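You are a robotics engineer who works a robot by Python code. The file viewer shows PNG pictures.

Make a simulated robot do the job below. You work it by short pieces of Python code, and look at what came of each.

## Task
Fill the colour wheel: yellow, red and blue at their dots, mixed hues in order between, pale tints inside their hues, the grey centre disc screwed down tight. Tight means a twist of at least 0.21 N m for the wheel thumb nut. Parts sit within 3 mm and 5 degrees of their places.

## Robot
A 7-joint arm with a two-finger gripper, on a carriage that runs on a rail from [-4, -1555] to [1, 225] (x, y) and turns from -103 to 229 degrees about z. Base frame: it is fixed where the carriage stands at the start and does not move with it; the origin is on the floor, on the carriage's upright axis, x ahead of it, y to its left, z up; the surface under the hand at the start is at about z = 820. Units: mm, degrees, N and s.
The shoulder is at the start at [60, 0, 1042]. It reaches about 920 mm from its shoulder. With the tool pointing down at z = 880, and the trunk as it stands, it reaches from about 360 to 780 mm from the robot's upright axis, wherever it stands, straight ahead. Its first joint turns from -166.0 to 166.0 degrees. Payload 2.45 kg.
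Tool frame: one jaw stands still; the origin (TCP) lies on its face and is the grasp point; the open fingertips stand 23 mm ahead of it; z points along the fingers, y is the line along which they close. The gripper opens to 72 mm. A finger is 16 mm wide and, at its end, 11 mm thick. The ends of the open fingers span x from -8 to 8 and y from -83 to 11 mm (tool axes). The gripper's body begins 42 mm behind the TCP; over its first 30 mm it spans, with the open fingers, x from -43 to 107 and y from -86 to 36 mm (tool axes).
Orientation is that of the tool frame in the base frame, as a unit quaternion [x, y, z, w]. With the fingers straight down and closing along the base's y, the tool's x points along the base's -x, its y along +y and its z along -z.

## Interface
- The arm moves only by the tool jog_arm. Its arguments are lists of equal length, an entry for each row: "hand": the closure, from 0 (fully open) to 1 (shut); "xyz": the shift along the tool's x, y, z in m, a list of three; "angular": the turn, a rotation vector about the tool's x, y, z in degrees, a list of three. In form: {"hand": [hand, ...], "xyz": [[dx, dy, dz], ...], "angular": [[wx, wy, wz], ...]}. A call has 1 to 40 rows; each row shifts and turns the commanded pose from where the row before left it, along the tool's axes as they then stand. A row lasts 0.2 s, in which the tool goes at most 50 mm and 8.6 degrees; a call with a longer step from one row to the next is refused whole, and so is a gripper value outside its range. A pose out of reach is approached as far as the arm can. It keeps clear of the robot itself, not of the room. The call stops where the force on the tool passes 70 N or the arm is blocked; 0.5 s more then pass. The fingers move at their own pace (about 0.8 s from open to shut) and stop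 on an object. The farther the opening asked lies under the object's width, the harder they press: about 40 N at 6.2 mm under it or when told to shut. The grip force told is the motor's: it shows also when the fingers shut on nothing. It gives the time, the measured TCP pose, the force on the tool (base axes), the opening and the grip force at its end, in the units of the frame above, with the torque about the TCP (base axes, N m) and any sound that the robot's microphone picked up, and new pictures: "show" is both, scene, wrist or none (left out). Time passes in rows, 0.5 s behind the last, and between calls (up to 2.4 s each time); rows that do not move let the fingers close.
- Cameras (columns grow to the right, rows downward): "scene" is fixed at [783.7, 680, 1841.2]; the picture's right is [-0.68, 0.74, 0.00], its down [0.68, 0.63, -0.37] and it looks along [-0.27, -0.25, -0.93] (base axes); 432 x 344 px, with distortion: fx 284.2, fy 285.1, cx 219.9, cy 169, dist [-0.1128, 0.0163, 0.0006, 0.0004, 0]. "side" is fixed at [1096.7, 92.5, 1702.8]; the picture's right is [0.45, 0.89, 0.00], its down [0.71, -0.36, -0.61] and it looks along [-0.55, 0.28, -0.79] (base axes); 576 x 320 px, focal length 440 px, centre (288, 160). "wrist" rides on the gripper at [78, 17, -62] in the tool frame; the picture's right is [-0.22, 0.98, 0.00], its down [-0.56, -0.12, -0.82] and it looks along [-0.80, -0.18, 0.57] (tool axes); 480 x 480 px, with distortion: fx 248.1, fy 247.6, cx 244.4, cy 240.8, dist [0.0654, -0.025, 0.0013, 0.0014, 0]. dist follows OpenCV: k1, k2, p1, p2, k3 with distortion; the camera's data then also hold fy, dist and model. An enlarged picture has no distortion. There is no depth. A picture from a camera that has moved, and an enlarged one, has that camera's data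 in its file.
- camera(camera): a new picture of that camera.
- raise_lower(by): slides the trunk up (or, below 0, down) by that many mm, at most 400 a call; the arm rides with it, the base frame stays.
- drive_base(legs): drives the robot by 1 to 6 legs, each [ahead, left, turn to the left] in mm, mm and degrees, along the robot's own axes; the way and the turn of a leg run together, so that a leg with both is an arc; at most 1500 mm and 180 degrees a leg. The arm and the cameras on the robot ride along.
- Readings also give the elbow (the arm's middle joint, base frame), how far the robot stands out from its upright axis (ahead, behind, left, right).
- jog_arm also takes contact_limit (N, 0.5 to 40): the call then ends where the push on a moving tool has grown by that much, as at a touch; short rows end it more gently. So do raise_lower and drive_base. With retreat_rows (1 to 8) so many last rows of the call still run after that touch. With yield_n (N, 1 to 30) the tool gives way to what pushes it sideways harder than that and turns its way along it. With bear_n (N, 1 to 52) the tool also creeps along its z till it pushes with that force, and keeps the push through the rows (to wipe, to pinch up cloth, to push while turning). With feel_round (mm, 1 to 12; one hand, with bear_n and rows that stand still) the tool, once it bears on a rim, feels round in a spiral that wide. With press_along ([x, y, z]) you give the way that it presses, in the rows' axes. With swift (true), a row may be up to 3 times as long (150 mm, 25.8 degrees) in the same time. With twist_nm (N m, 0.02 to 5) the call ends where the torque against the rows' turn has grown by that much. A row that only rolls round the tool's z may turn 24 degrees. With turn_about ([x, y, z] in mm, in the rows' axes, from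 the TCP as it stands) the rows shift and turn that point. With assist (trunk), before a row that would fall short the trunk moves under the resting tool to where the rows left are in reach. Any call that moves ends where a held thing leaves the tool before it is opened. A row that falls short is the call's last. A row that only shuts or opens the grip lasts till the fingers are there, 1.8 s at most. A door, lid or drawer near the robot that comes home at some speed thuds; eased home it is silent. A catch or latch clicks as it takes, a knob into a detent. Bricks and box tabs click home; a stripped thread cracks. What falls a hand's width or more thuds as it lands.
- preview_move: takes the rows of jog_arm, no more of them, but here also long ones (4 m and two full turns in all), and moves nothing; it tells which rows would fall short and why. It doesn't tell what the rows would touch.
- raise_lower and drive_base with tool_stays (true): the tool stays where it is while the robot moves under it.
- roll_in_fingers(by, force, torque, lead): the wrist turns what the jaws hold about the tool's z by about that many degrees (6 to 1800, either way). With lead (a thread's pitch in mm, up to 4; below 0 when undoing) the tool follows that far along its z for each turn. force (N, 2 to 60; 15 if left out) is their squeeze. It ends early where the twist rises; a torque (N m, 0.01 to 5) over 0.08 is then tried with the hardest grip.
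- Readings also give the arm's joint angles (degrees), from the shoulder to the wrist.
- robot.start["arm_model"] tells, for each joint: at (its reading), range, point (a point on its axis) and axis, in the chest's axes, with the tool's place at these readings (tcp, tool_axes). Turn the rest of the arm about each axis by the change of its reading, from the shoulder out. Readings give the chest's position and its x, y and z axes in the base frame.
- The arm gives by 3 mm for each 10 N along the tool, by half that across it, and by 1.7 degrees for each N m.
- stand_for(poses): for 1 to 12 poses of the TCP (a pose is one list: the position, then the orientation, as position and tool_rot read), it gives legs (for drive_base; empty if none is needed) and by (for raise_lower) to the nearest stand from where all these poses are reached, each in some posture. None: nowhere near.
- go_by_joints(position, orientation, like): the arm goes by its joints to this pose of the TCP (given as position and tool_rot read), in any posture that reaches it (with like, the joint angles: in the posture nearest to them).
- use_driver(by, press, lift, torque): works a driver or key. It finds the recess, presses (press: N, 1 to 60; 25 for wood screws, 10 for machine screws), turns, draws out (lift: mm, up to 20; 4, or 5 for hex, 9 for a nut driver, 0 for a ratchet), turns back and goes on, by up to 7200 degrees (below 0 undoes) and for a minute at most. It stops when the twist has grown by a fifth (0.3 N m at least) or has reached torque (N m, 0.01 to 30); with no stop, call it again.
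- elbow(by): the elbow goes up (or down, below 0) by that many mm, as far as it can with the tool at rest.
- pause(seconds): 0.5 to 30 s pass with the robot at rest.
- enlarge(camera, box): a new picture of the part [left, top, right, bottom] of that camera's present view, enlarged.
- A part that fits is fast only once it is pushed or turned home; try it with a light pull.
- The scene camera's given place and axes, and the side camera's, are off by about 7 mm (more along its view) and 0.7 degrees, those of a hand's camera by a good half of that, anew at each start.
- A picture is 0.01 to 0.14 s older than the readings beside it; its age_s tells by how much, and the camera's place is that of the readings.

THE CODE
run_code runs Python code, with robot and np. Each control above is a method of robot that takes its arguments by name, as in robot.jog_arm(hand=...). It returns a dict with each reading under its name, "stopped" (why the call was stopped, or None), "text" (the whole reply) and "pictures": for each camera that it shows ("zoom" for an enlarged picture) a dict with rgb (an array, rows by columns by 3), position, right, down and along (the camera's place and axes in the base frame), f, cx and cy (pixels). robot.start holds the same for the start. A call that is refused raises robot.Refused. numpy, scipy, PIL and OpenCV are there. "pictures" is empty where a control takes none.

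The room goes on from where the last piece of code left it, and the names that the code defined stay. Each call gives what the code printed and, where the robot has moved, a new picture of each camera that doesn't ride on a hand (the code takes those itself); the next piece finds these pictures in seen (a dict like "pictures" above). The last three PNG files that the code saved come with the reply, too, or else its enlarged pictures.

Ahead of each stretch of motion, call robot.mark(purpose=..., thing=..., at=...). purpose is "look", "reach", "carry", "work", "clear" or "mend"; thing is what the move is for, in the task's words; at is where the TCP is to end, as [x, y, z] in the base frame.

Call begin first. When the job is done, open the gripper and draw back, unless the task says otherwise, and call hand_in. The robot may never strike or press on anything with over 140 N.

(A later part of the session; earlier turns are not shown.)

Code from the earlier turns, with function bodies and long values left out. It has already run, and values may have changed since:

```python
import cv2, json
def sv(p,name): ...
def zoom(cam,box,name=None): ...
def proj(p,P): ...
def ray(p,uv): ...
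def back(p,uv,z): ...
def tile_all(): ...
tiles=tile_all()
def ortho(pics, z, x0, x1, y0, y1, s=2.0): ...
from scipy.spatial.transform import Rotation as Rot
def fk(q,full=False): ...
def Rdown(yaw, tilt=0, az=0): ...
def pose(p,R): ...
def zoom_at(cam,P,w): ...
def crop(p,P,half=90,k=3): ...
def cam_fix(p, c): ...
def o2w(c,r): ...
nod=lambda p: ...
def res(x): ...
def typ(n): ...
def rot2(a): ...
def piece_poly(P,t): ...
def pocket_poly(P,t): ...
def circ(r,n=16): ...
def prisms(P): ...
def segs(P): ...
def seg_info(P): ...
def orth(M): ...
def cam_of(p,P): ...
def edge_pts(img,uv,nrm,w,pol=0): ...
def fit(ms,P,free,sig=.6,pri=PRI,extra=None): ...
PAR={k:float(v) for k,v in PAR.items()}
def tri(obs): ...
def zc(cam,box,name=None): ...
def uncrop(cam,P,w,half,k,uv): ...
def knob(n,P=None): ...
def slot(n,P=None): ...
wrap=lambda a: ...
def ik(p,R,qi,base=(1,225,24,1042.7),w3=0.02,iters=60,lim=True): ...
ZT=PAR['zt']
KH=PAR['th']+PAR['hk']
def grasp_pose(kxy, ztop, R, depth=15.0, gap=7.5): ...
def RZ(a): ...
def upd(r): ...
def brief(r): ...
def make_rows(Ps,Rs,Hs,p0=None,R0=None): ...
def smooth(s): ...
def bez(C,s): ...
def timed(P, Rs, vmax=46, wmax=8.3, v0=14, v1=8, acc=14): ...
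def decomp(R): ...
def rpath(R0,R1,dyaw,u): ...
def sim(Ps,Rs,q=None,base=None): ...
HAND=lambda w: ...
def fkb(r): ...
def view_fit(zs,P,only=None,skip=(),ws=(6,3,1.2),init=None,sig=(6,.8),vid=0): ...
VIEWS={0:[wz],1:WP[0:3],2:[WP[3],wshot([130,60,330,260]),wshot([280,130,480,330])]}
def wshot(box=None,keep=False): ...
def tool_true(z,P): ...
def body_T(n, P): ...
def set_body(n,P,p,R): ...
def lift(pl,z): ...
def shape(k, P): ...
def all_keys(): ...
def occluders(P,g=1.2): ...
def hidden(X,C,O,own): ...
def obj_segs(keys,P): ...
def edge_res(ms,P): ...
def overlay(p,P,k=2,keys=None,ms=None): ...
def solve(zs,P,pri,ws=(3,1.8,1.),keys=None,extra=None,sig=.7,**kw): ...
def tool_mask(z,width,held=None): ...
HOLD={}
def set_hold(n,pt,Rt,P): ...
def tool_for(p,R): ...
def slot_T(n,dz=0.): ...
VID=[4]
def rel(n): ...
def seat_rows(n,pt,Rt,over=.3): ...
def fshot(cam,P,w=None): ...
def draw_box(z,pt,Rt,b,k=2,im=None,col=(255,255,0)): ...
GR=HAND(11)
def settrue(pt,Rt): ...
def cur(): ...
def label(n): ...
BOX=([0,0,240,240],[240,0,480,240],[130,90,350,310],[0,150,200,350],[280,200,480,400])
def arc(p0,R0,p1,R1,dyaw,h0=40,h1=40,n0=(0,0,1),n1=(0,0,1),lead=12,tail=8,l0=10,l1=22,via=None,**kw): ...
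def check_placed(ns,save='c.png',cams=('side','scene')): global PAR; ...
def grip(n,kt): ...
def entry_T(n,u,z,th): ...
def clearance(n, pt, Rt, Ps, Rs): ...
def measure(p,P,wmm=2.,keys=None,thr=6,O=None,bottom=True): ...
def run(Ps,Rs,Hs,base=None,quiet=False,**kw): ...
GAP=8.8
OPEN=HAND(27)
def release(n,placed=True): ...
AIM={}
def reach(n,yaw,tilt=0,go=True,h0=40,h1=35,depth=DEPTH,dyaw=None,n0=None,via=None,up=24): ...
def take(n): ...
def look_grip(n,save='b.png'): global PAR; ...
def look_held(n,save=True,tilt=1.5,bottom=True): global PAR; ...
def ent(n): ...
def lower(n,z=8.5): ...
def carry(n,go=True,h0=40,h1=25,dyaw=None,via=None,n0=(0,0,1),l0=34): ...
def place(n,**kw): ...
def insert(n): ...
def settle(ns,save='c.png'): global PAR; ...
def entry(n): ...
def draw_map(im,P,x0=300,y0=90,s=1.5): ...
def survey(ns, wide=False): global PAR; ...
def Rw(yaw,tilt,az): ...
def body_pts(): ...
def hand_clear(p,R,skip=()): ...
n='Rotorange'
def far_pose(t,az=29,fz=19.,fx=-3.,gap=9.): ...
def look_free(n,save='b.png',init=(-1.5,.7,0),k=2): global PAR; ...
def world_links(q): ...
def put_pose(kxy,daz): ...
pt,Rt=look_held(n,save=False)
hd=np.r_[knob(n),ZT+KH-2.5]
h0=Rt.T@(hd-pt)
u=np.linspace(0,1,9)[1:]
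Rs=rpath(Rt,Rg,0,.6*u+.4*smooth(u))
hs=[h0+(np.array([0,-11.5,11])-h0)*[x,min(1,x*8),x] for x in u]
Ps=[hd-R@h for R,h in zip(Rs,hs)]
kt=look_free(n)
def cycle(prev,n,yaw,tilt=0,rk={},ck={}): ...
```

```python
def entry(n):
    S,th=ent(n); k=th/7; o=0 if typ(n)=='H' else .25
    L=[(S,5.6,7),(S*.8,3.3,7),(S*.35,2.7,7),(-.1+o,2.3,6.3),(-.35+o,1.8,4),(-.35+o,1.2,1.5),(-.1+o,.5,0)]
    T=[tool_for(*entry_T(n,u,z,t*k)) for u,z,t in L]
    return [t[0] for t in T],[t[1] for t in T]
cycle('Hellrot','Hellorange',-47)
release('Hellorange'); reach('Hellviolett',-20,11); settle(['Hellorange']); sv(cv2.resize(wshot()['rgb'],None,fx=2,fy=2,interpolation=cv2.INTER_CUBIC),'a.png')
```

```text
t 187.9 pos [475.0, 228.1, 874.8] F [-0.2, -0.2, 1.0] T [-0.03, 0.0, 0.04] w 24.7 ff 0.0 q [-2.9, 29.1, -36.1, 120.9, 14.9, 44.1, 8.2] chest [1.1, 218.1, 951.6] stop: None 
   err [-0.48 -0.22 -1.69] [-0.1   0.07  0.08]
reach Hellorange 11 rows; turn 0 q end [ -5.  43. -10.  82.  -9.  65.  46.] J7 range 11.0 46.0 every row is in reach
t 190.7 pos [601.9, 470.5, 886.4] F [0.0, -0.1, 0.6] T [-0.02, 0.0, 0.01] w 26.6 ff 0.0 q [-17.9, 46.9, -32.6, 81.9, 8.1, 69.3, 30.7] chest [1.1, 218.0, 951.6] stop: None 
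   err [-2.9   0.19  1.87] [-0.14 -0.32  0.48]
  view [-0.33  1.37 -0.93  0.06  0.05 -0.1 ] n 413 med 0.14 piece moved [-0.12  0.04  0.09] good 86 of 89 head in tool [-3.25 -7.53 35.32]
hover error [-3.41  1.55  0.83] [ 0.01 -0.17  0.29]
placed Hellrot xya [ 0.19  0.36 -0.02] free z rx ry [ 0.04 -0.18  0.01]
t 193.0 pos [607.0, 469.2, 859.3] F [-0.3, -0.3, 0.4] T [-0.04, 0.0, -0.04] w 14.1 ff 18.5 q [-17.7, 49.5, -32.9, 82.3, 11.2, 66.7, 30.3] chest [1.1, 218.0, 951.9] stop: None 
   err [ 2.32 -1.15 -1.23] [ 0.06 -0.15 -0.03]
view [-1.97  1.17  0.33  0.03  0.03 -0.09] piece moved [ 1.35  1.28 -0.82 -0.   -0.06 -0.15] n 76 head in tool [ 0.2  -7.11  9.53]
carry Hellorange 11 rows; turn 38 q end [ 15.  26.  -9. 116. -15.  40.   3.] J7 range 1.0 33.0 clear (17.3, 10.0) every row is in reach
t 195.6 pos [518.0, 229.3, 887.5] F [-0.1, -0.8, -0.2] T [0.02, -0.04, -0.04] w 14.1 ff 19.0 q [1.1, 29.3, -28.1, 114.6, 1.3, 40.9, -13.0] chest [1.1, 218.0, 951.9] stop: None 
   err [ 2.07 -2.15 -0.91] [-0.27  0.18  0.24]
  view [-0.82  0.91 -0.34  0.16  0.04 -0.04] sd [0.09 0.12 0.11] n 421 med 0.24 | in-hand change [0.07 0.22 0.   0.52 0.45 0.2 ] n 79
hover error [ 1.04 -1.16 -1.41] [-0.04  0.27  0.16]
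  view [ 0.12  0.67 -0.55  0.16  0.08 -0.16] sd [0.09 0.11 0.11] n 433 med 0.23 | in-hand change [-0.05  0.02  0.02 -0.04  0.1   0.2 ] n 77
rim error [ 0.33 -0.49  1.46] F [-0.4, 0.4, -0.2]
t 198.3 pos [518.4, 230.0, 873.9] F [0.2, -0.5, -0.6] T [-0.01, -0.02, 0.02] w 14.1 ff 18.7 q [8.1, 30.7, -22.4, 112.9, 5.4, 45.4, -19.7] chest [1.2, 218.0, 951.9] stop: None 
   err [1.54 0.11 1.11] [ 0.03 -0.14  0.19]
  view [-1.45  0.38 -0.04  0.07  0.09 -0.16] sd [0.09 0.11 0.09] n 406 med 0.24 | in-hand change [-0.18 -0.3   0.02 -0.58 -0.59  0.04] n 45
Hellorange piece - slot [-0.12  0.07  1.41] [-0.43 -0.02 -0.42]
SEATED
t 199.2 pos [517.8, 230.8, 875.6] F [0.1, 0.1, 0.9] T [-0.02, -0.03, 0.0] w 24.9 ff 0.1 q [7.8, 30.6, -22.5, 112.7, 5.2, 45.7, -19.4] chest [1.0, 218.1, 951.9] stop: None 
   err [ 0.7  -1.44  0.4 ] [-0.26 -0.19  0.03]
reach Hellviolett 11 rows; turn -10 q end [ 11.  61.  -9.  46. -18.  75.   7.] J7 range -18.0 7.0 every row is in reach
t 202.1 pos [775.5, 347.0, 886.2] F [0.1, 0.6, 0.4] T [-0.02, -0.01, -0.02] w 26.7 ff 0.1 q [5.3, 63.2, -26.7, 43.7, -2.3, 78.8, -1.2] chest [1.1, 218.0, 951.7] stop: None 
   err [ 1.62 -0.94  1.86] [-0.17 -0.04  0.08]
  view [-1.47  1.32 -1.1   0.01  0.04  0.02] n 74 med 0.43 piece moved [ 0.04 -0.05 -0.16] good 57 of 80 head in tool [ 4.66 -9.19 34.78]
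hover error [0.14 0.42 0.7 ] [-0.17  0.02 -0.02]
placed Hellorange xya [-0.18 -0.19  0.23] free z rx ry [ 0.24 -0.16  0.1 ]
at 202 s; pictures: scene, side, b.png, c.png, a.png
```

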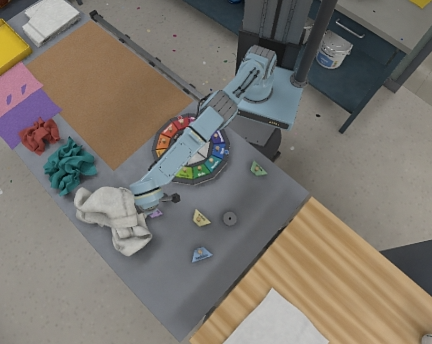

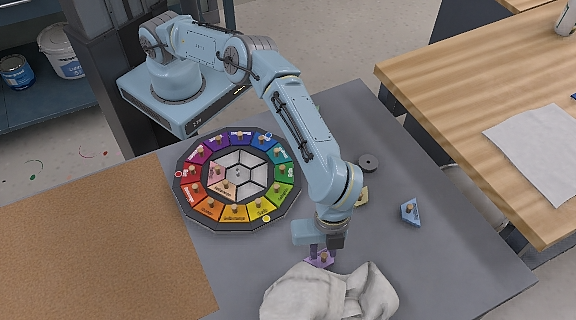

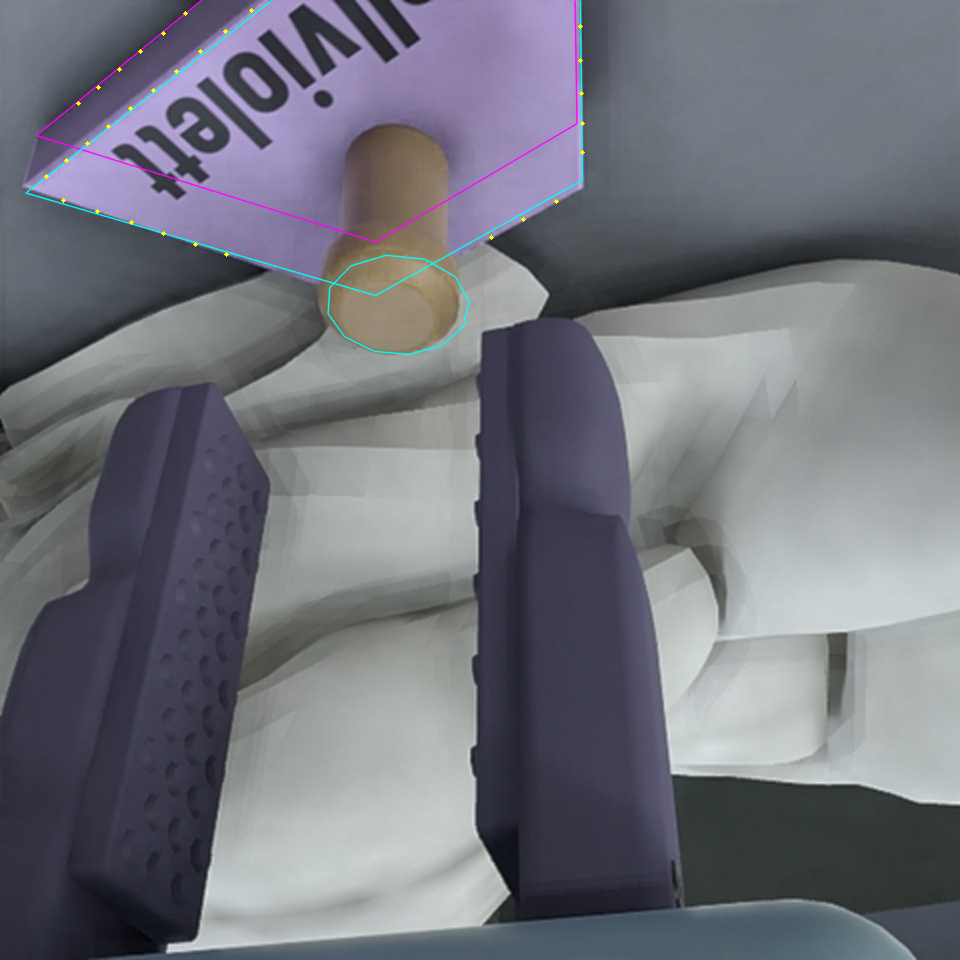

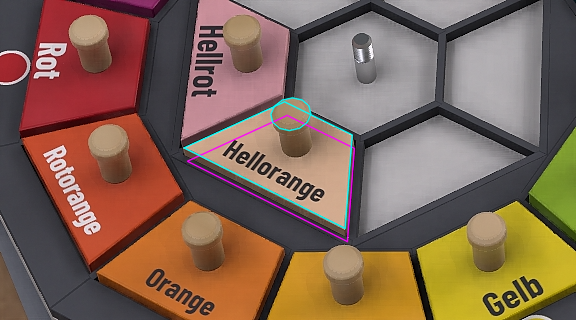

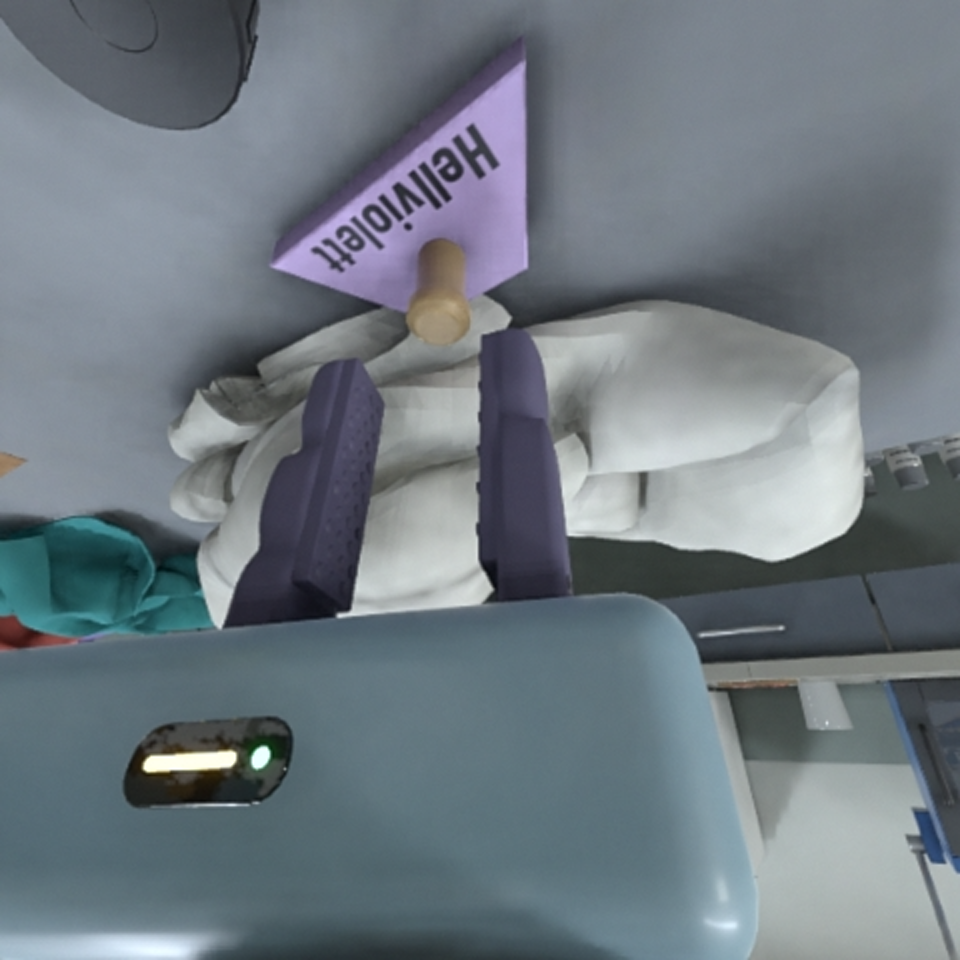

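```python
n='Hellviolett'; v=VID[0]; zs=VIEWS[v]+[p for p in VIEWS[2]]+[p for p in tiles['scene']+tiles['side']]
pri={f'v{v}.{i}':((-1.3,1.2,0,0,0,0)[i],.8 if i<3 else .1) for i in range(6)}
pri.update({f'{n}.{k}':(PAR[f'{n}.{k}'],s_) for k,s_ in dict(x=1.5,y=1.5,a=2,z=2,rx=3,ry=3).items()})
Q,sd,ms=solve(zs,PAR,pri,keys=[n,'k'+n],ws=(2,1.2,.8)); print({k:(round(Q[k],2),round(float(sd[k]),2)) for k in pri}, np.median(abs(np.concatenate(edge_res(ms,Q)))))
sv(overlay(VIEWS[v][2],Q,2,keys=[n,'k'+n]),'a.png')
z=wshot([190,110,270,190]); sv(cv2.resize(z['rgb'],None,fx=2,fy=2,interpolation=cv2.INTER_CUBIC),'b.png')
Rg=AIM['R']; pg=grasp_pose(knob(n),ZT+KH,Rg,13,GAP)
for c in [(-19,-86,-42),(19,-86,-42),(-19,-40,-42),(-43,-22,-42),(-8,-40,23),(-10,-42,-20)]: print(c,pg+Rg@c)
```

```text
{'v82.0': (-1.24, 0.28), 'v82.1': (1.26, 0.25), 'v82.2': (-0.77, 0.33), 'v82.3': (0.01, 0.09), 'v82.4': (0.02, 0.1), 'v82.5': (0.01, 0.09), 'Hellviolett.x': (769.41, 0.09), 'Hellviolett.y': (338.87, 0.09), 'Hellviolett.a': (182.22, 0.14), 'Hellviolett.z': (1.01, 0.19), 'Hellviolett.rx': (0.13, 0.22), 'Hellviolett.ry': (-3.69, 0.32)} 0.15301725488307505
(-19, -86, -42) [754.14 263.56 907.16]
(19, -86, -42) [719.09 276.32 899.91]
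(-19, -40, -42) [769.88 306.78 907.16]
(-43, -22, -42) [798.17 315.64 911.74]
(-8, -40, 23) [771.38 306.23 841.25]
(-10, -42, -20) [764.83 306.49 883.84]
at 202 s; pictures: a.png, b.png
```

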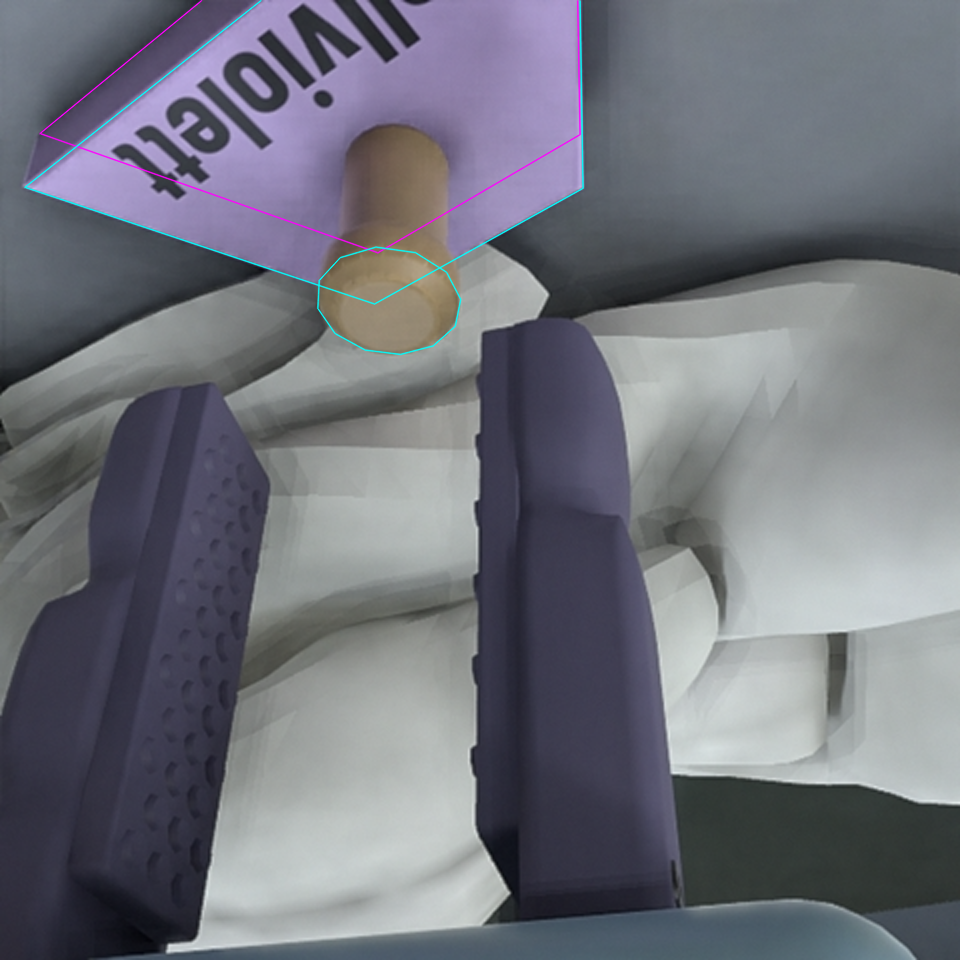

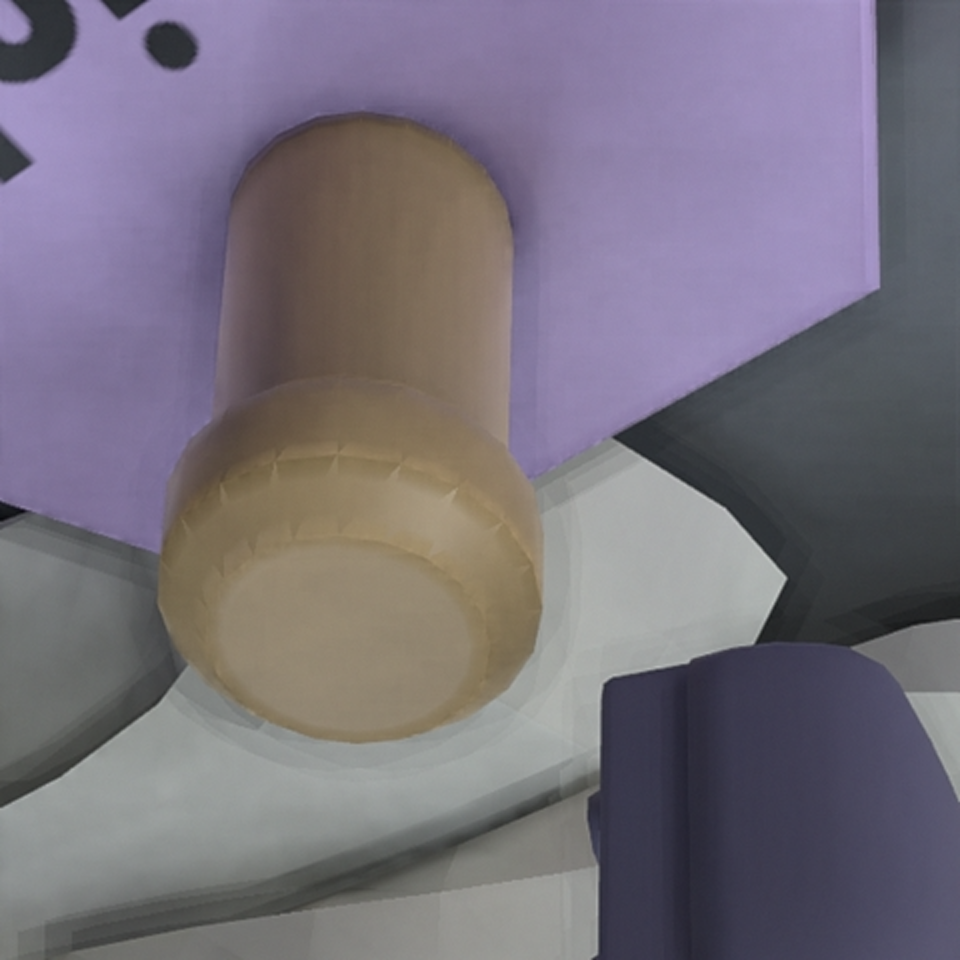

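```python
PAR=Q; pt,Rt=tool_true(VIEWS[v][0],PAR); settrue(pt,Rt)
pb,Rb=body_T(n,PAR); hd=pb+Rb@[PAR['T.k'],0,KH-2.5]; Rtl=Rot.from_rotvec(np.radians([PAR[n+'.rx'],PAR[n+'.ry'],0])).as_matrix()
Rg=Rtl@Rdown(-20,9,-20); pg=hd-Rg@[0,-GAP,11.]; dz=pt[2]-pg[2]; print(pg-pt)
Ps=[np.r_[pg[:2],pt[2]-dz*u] for u in(.15,.5,.82,1,1)]; robot.mark(purpose='reach',thing=label(n),at=pg.tolist())
print(robot.preview_move(**make_rows(Ps,[Rg]*5,[OPEN]*5,pt,Rt))['text'])
r=run(Ps,[Rg]*5,[HAND(25)]*4+[GR],base=(pt,Rt)); assert r['stopped'] is None and 11.5<r['width']<15.5
def look_grip(n,save='b.png',loose=1.):
    global PAR
    VID[0]+=1; v=VID[0]; zs=[wshot(list(b)) for b in BOX]
    for z in zs: z['id']=v
    pri={f'v{v}.{i}':((-1.1,.8,0,0,0,0)[i],1.2 if i<3 else .12) for i in range(6)}; Q=dict(PAR); Q.update({k:pri[k][0] for k in pri})
    keys=[k for k in all_keys() if k[0]!='k' and k!='nut']
    Q,sd,ms=solve(zs,Q,pri,keys=keys,ws=(3,))
    pr2={f'{n}.{k}':(Q[f'{n}.{k}'],s_) for k,s_ in dict(x=1.2,y=1.2,a=1.5,z=.15*loose,rx=.4*loose,ry=.4*loose).items()}; Q0=dict(Q)
    def ex(P_):
        pt,Rt=tool_true(zs[0],P_); p,R=body_T(n,P_); return [((Rt.T@(p+R@[PAR[typ(n)+'.k'],0,KH-2.5]-pt))[1]+7.0)/.35]
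    Q,sd2,ms2=solve(zs,Q,{**pri,**pr2},keys=keys,ws=(2.2,1.4,.8),extra=ex); PAR=Q; VIEWS[v]=zs; pt,Rt=tool_true(zs[0],Q); settrue(pt,Rt); set_hold(n,pt,Rt,PAR)
    kt=HOLD['p']+HOLD['R']@[PAR[typ(n)+'.k'],0,KH-2.5]
    print('  view',np.array([Q[k] for k in pri]),'piece moved',np.array([Q[k]-Q0[k] for k in pr2]),'n',sum((m['k']==n).sum() for m in ms2),'head in tool',kt)
    if save: sv(overlay(zs[2],PAR,2,ms=ms2),save)
    return kt
look_grip(n,loose=3); carry(n,go=False,n0=(-.15,0,1))
```

```text
[ -2.22  -0.49 -23.21]
every row is in reach
t 203.7 pos [773.5, 346.0, 862.6] F [0.0, -0.5, 0.8] T [0.0, 0.02, -0.01] w 14.1 ff 13.2 q [4.7, 62.3, -25.4, 50.3, 1.5, 69.5, 0.7] chest [1.1, 218.0, 951.7] stop: None 
   err [ 1.46 -1.79  0.42] [ 0.08 -0.17  0.08]
  view [-1.37  0.62 -0.97  0.01  0.01 -0.  ] piece moved [ 0.27  0.18  0.1   0.14 -0.85  0.64] n 104 head in tool [-0.02 -6.95 10.33]
carry Hellviolett 13 rows; turn 1 q end [ 13.  20.  -7. 127. -10.  37.  13.] J7 range 2.0 13.0 clear (17.2, 12.75) every row is in reach
[[770. 347. 878. 767. 339. 838.   5.  60. -23.  52.  -1.  69.   2.]
 [765. 346. 904. 762. 339. 864.   6.  57. -21.  52.  -5.  72.   2.]
 [735. 339. 922. 731. 332. 882.   6.  51. -19.  62.  -6.  69.   3.]
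 [694. 329. 929. 690. 322. 889.   5.  44. -17.  74.  -7.  64.   4.]
 [652. 319. 932. 647. 311. 893.   6.  39. -16.  84.  -8.  59.   5.]
 [611. 308. 934. 605. 301. 894.   6.  33. -15.  93.  -8.  56.   6.]
 [570. 298. 934. 563. 290. 894.   7.  29. -13. 102.  -9.  53.   7.]
 [528. 287. 932. 520. 280. 893.   8.  24. -12. 110. -10.  50.   8.]
 [492. 278. 930. 484. 271. 891.   9.  21. -11. 116. -10.  48.   9.]
 [464. 271. 925. 454. 263. 886.  10.  18. -10. 122. -11.  45.  10.]
 [446. 266. 914. 436. 259. 875.  11.  17.  -9. 125. -11.  42.  11.]
 [445. 266. 898. 435. 259. 859.  12.  19.  -8. 126. -10.  39.  12.]
 [445. 266. 890. 435. 259. 851.  13.  20.  -7. 127. -10.  37.  13.]]
at 204 s; pictures: scene, side, b.png
```

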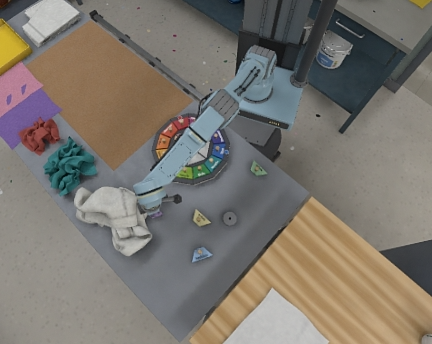

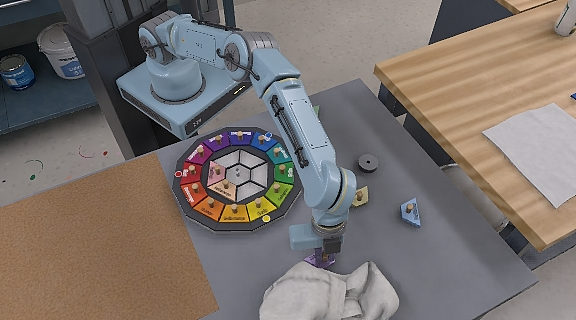

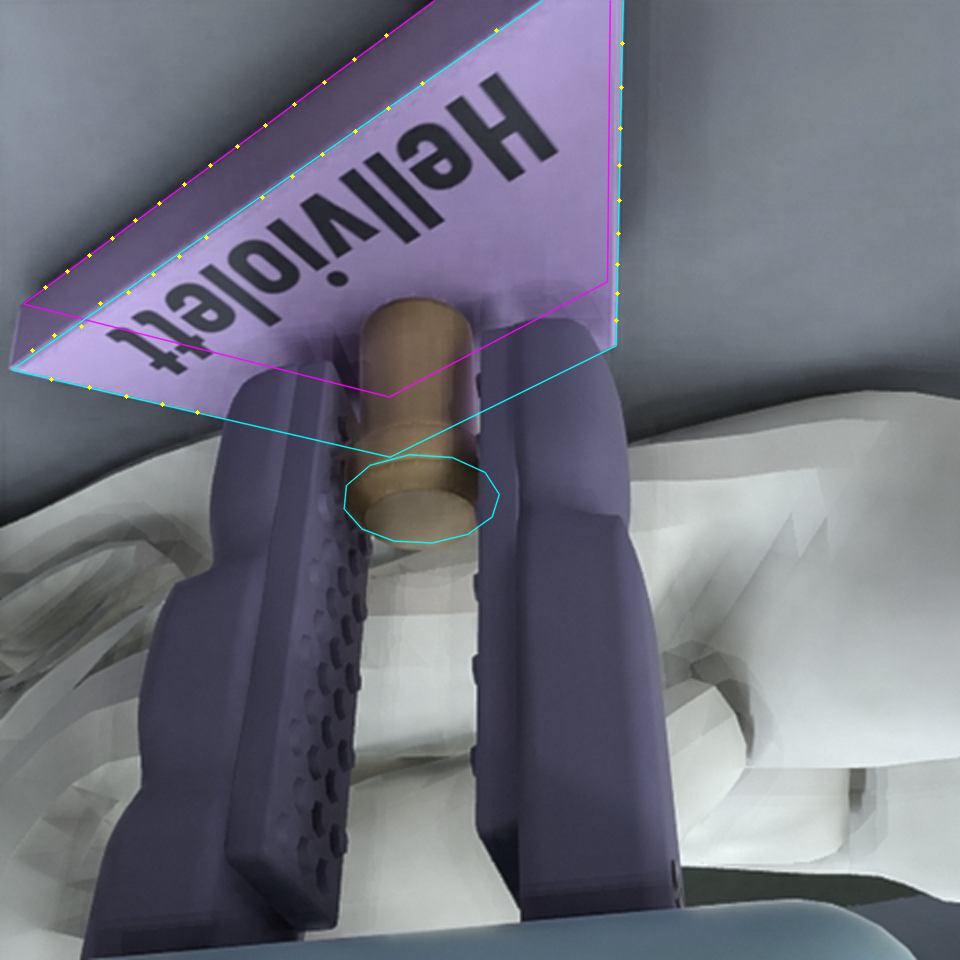

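```python
place('Hellviolett',n0=(-.15,0,1))
cycle('Hellviolett','Hellblau',18,18)
```

```text
carry Hellviolett 13 rows; turn 1 q end [ 13.  20.  -7. 127. -10.  37.  13.] J7 range 2.0 13.0 clear (17.2, 12.75) every row is in reach
t 206.8 pos [444.8, 264.7, 887.1] F [0.0, -0.7, 0.1] T [0.03, 0.04, 0.01] w 13.5 ff 19.3 q [-4.6, 22.3, -28.8, 126.6, 5.3, 38.3, -2.4] chest [0.3, 218.0, 952.7] stop: None 
   err [-0.45 -1.38 -2.65] [ 0.05 -0.22 -0.25]
  view [-0.81  1.32  1.63  0.14  0.05 -0.1 ] sd [0.08 0.1  0.1 ] n 640 med 0.24 | in-hand change [-0.    0.11  0.04 -0.21  0.06  0.08] n 95
hover error [-1.32  0.17 -1.25] [ 0.23 -0.15 -0.24]
  view [0.04 2.12 0.84 0.05 0.18 0.01] sd [0.08 0.1  0.11] n 600 med 0.23 | in-hand change [-0.2   0.03  0.05 -0.13 -0.13  0.09] n 99
rim error [-0.6   0.63  0.48] F [-0.1, 1.2, -0.4]
t 209.4 pos [445.8, 264.7, 875.6] F [-1.0, 0.5, 4.6] T [-0.03, -0.02, -0.02] w 13.5 ff 18.9 q [-2.6, 21.5, -25.7, 131.8, 13.3, 23.4, -2.2] chest [0.2, 218.0, 952.8] stop: None 
   err [ 2.7  -1.08  1.9 ] [-0.32 -0.04 -0.03]
  view [-0.9   1.45 -0.19  0.13  0.18 -0.07] sd [0.07 0.09 0.11] n 596 med 0.22 | in-hand change [-0.92 -0.2   0.06 -0.34 -0.5   1.39] n 70
Hellviolett piece - slot [0.55 0.09 1.95] [-0.65  1.31 -0.45]
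SEATED
t 210.4 pos [447.2, 266.7, 877.3] F [0.4, 0.2, 0.0] T [0.01, 0.0, 0.0] w 24.7 ff 0.2 q [-3.2, 21.4, -26.0, 131.6, 12.9, 23.8, -1.6] chest [0.4, 218.1, 952.7] stop: None 
   err [ 1.88 -1.37  0.68] [-0.17  0.04  0.09]
reach Hellblau 14 rows; turn 36 q end [ -3.  66.  -3.  35. -20.  72. -11.] J7 range -12.0 7.0 every row is in reach
t 213.8 pos [747.4, 576.7, 882.4] F [-0.2, 0.2, 0.0] T [0.02, -0.03, 0.0] w 26.6 ff 0.0 q [-7.3, 66.9, -17.0, 34.6, -5.5, 72.6, -16.8] chest [0.4, 218.0, 952.6] stop: None 
   err [-0.77 -1.44 -1.62] [-0.03 -0.3   0.16]
  view [-2.21  0.46  0.38  0.    0.   -0.01] n 63 med 0.06 piece moved [ 0.04 -0.01  0.03] good 63 of 63 head in tool [ 4.09 -8.84 33.11]
hover error [-2.98 -0.99 -1.24] [ 0.06 -0.09  0.21]
placed Hellviolett xya [ 0.35 -0.32  0.24] free z rx ry [0.33 0.02 0.18]
t 215.8 pos [749.3, 579.1, 863.0] F [-0.1, 0.4, 1.1] T [-0.01, -0.02, 0.02] w 13.9 ff 19.2 q [-7.2, 68.8, -16.7, 34.2, -4.9, 70.8, -15.9] chest [0.4, 218.0, 952.7] stop: None 
   err [1.08 0.97 2.98] [ 0.06 -0.17  0.18]
  view [-0.82 -0.99 -0.83 -0.04 -0.   -0.03] piece moved [-0.28  1.79 -0.7   0.01  0.12  0.13] n 74 head in tool [ 0.62 -6.92 12.54]
carry Hellblau 14 rows; turn 62 q end [  39.   24.   15.  124.   19.   45. -118.] J7 range -118.0 -16.0 clear (17.2, 13.75) every row is in reach
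t 219.2 pos [461.5, 300.1, 891.2] F [0.7, -0.7, -0.1] T [-0.01, 0.0, -0.01] w 13.5 ff 19.2 q [42.9, 25.2, 21.2, 122.9, 14.4, 43.1, -111.5] chest [0.5, 218.0, 952.5] stop: None 
   err [ 4.09  2.99 -0.76] [-0.47 -0.01 -0.06]
  view [-0.16 -0.29 -0.71 -0.09  0.13  0.06] sd [0.11 0.11 0.13] n 413 med 0.2 | in-hand change [-0.17 -0.28  0.01  0.37 -0.65  0.23] n 79
hover error [ 3.71  2.24 -1.79] [-0.62  0.08 -0.07]
  view [-0.19 -0.56  0.9  -0.19  0.15  0.04] sd [0.12 0.11 0.12] n 419 med 0.26 | in-hand change [-0.05 -0.05  0.02  0.1  -0.15  0.06] n 64
rim error [-1.61 -0.12  0.53] F [0.5, 1.5, -0.4]
t 221.9 pos [456.4, 298.3, 878.4] F [0.3, 0.5, -0.5] T [-0.02, -0.02, -0.01] w 14.0 ff 19.5 q [40.0, 24.0, 19.5, 126.7, 15.4, 33.1, -108.3] chest [0.4, 218.1, 952.5] stop: None 
   err [ 0.39 -0.65  3.04] [ 0.36 -0.05  0.21]
  view [-0.02 -0.29  0.31 -0.13  0.1   0.02] sd [0.14 0.09 0.12] n 449 med 0.25 | in-hand change [-0.16  0.38  0.07  0.48  0.9   0.19] n 38
Hellblau piece - slot [ 0.03 -0.34  3.68] [1.11 0.15 0.69]
SEATED
at 222 s; pictures: scene, side, c.png, b.png, a.png
```

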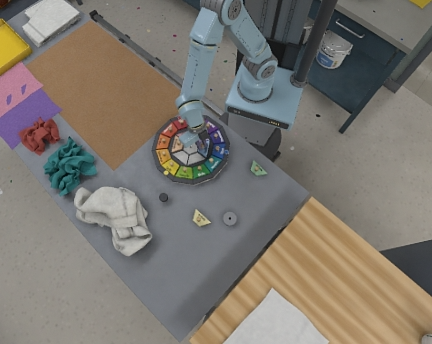

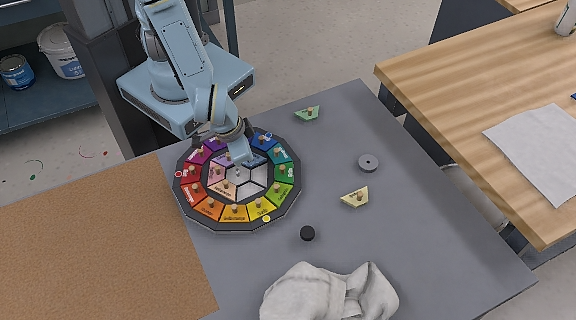

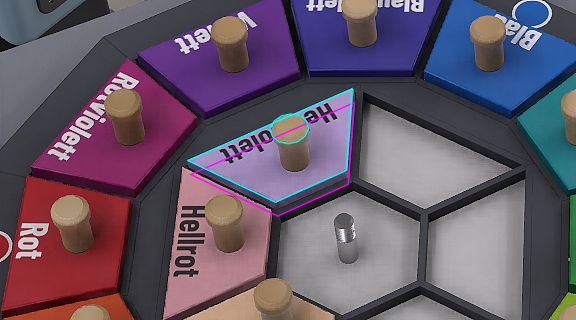

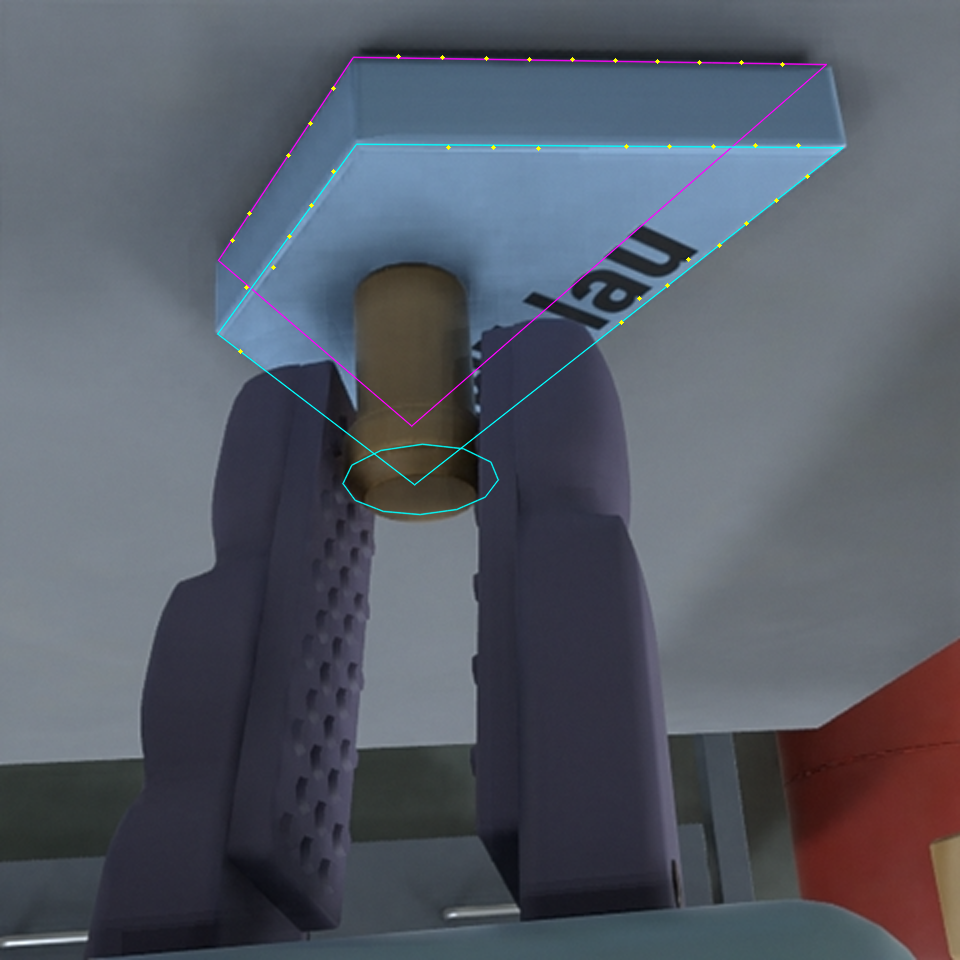

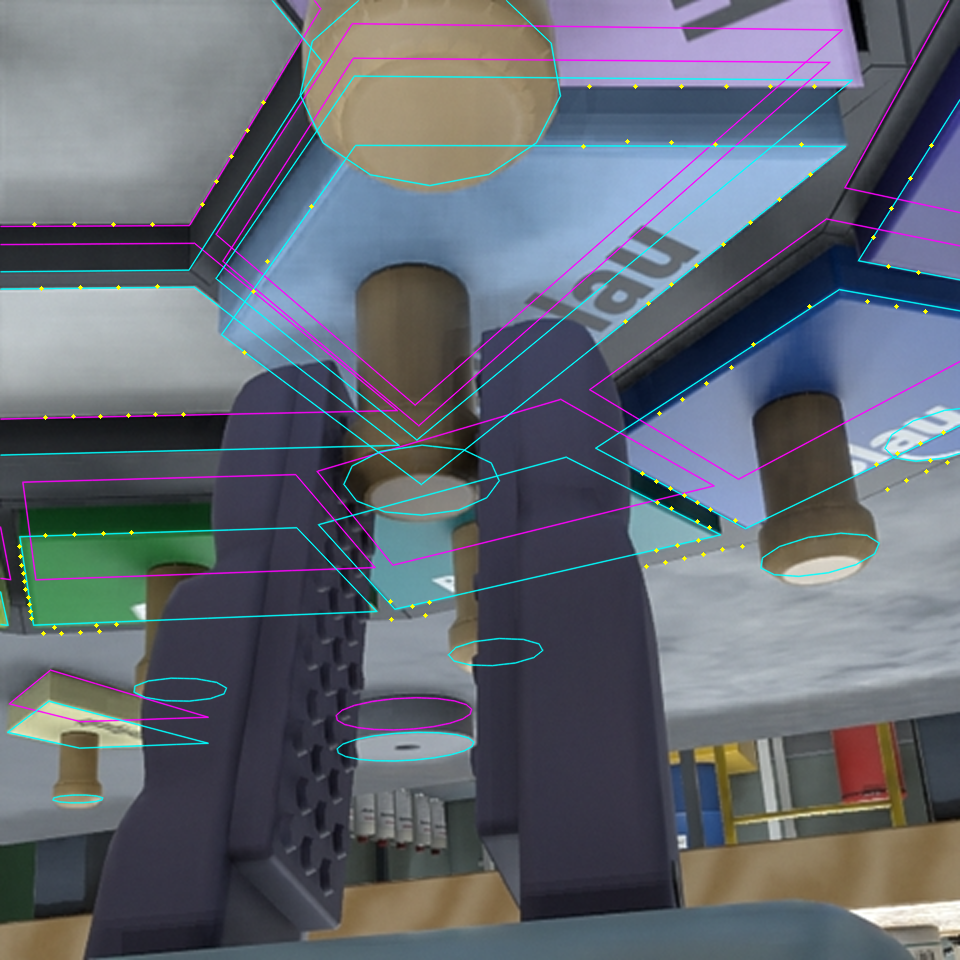

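```python
def finish(n):
    pt,Rt=cur(); d,a=rel(n)
    if d[2]>2.3:
        dz=d[2]-.7; r=run([pt-[0,0,dz*.6],pt-[0,0,dz]],[Rt,Rt],[GR]*2,base=(pt,Rt),contact_limit=6); look_held(n,bottom=False,save=False); d,a=rel(n)
    assert d[2]<2.4
finish('Hellblau')
release('Hellblau'); survey(['Hellgruen']); reach('Hellgruen',65,n0=-cur()[1][:,2]*.25+[0,0,.75]); settle(['Hellblau']); take('Hellgruen'); place('Hellgruen'); finish('Hellgruen')
```

```text
Hellblau piece - slot [ 0.03 -0.34  3.68] [1.11 0.15 0.69]
t 222.8 pos [456.4, 298.0, 875.7] F [0.5, 1.1, 3.1] T [0.0, -0.05, 0.06] w 14.0 ff 19.0 q [40.1, 24.3, 19.6, 126.9, 15.7, 32.5, -108.4] chest [0.3, 218.1, 952.5] stop: None 
   err [0.11 0.06 0.23] [ 0.21 -0.3   0.12]
  view [ 0.    0.4   0.62 -0.05  0.14  0.  ] sd [0.14 0.09 0.12] n 425 med 0.26 | in-hand change [-0.06 -0.42 -0.07 -0.22 -0.72  0.09] n 31
Hellblau piece - slot [ 0.06 -0.35  1.33] [0.36 0.15 0.57]
t 223.7 pos [454.3, 298.8, 876.4] F [0.1, 0.2, 0.2] T [-0.01, -0.02, -0.01] w 24.5 ff 0.1 q [40.1, 24.1, 19.8, 127.3, 16.0, 32.1, -108.4] chest [0.2, 218.1, 952.5] stop: None 
   err [-0.04  0.09 -1.25] [ 0.24 -0.36  0.  ]
survey Hellgruen (array([-0.02, -0.04, -0.02]), 85, 86)
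reach Hellgruen 10 rows; turn -15 q end [-17.  24.   0. 120. -11.  42. -35.] J7 range -110.0 -35.0 every row is in reach
t 226.2 pos [379.3, 517.9, 882.9] F [0.0, 0.3, -0.1] T [-0.03, 0.02, 0.0] w 25.9 ff 0.0 q [-12.2, 24.7, 5.9, 119.3, -15.3, 42.2, -31.1] chest [0.4, 218.1, 952.5] stop: None 
   err [ 1.46 -0.72 -1.63] [-0.22  0.13 -0.07]
  view [-3.65 -0.92  0.59 -0.02 -0.01  0.03] n 55 med 0.14 piece moved [ 0.07  0.26 -0.22] good 39 of 43 head in tool [ -2.79 -10.06  33.44]
hover error [-2.22 -1.63 -1.06] [-0.2   0.07 -0.06]
placed Hellblau xya [ 0.25 -0.34  0.01] free z rx ry [ 0.3  -0.12 -0.05]
t 228.0 pos [379.5, 521.4, 860.6] F [0.6, 0.3, 0.0] T [0.01, -0.01, 0.01] w 13.7 ff 15.7 q [-12.8, 27.2, 5.5, 120.3, -14.5, 37.3, -29.0] chest [0.4, 218.0, 952.5] stop: None 
   err [1.59 2.54 0.07] [ 0.25 -0.39 -0.07]
  view [-0.22 -0.35 -0.11 -0.02  0.08 -0.04] piece moved [-1.4   0.89  0.35 -0.03 -0.07  0.03] n 59 head in tool [ 2.24 -6.83 10.41]
carry Hellgruen 17 rows; turn -111 q end [ 11.  27.  -9. 115.   7.  42.  26.] J7 range -30.0 26.0 clear (17.8, 15.75) every row is in reach
t 231.9 pos [516.5, 304.9, 889.7] F [0.1, -0.2, -0.2] T [-0.01, -0.01, -0.02] w 13.7 ff 15.8 q [4.2, 27.7, -18.3, 114.0, 13.1, 44.3, 18.9] chest [0.3, 218.0, 952.5] stop: None 
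   err [ 0.52 -0.49 -1.04] [-0.01 -0.05  0.34]
  view [-1.29  1.24  0.86  0.14 -0.05  0.02] sd [0.15 0.12 0.1 ] n 451 med 0.38 | in-hand change [ 0.04  0.13  0.05  0.09  0.2  -0.14] n 60
hover error [-0.74  1.04 -0.27] [0.16 0.02 0.36]
  view [-1.8   0.96 -0.75  0.03  0.04  0.08] sd [0.14 0.12 0.1 ] n 430 med 0.38 | in-hand change [-0.01 -0.02  0.05  0.03 -0.03  0.05] n 60
rim error [ 0.71 -0.12  0.15] F [0.3, 0.4, -0.6]
t 234.4 pos [518.6, 307.6, 874.5] F [1.0, -0.4, 1.7] T [0.02, -0.01, -0.02] w 13.7 ff 15.7 q [-2.3, 31.6, -23.7, 111.7, 5.9, 46.6, 26.3] chest [0.3, 218.0, 952.5] stop: None 
   err [1.59 0.19 0.77] [-0.13 -0.31 -0.29]
  view [-1.63 -0.23  0.1   0.1  -0.05  0.08] sd [0.1  0.11 0.11] n 411 med 0.49 | in-hand change [-0.24 -0.19 -0.02  0.48 -0.37  0.42] n 8
Hellgruen piece - slot [0.23 0.14 1.24] [-0.28  0.    0.24]
SEATED
Hellgruen piece - slot [0.23 0.14 1.24] [-0.28  0.    0.24]
at 234 s; pictures: scene, side, c.png, b.png, a.png
```

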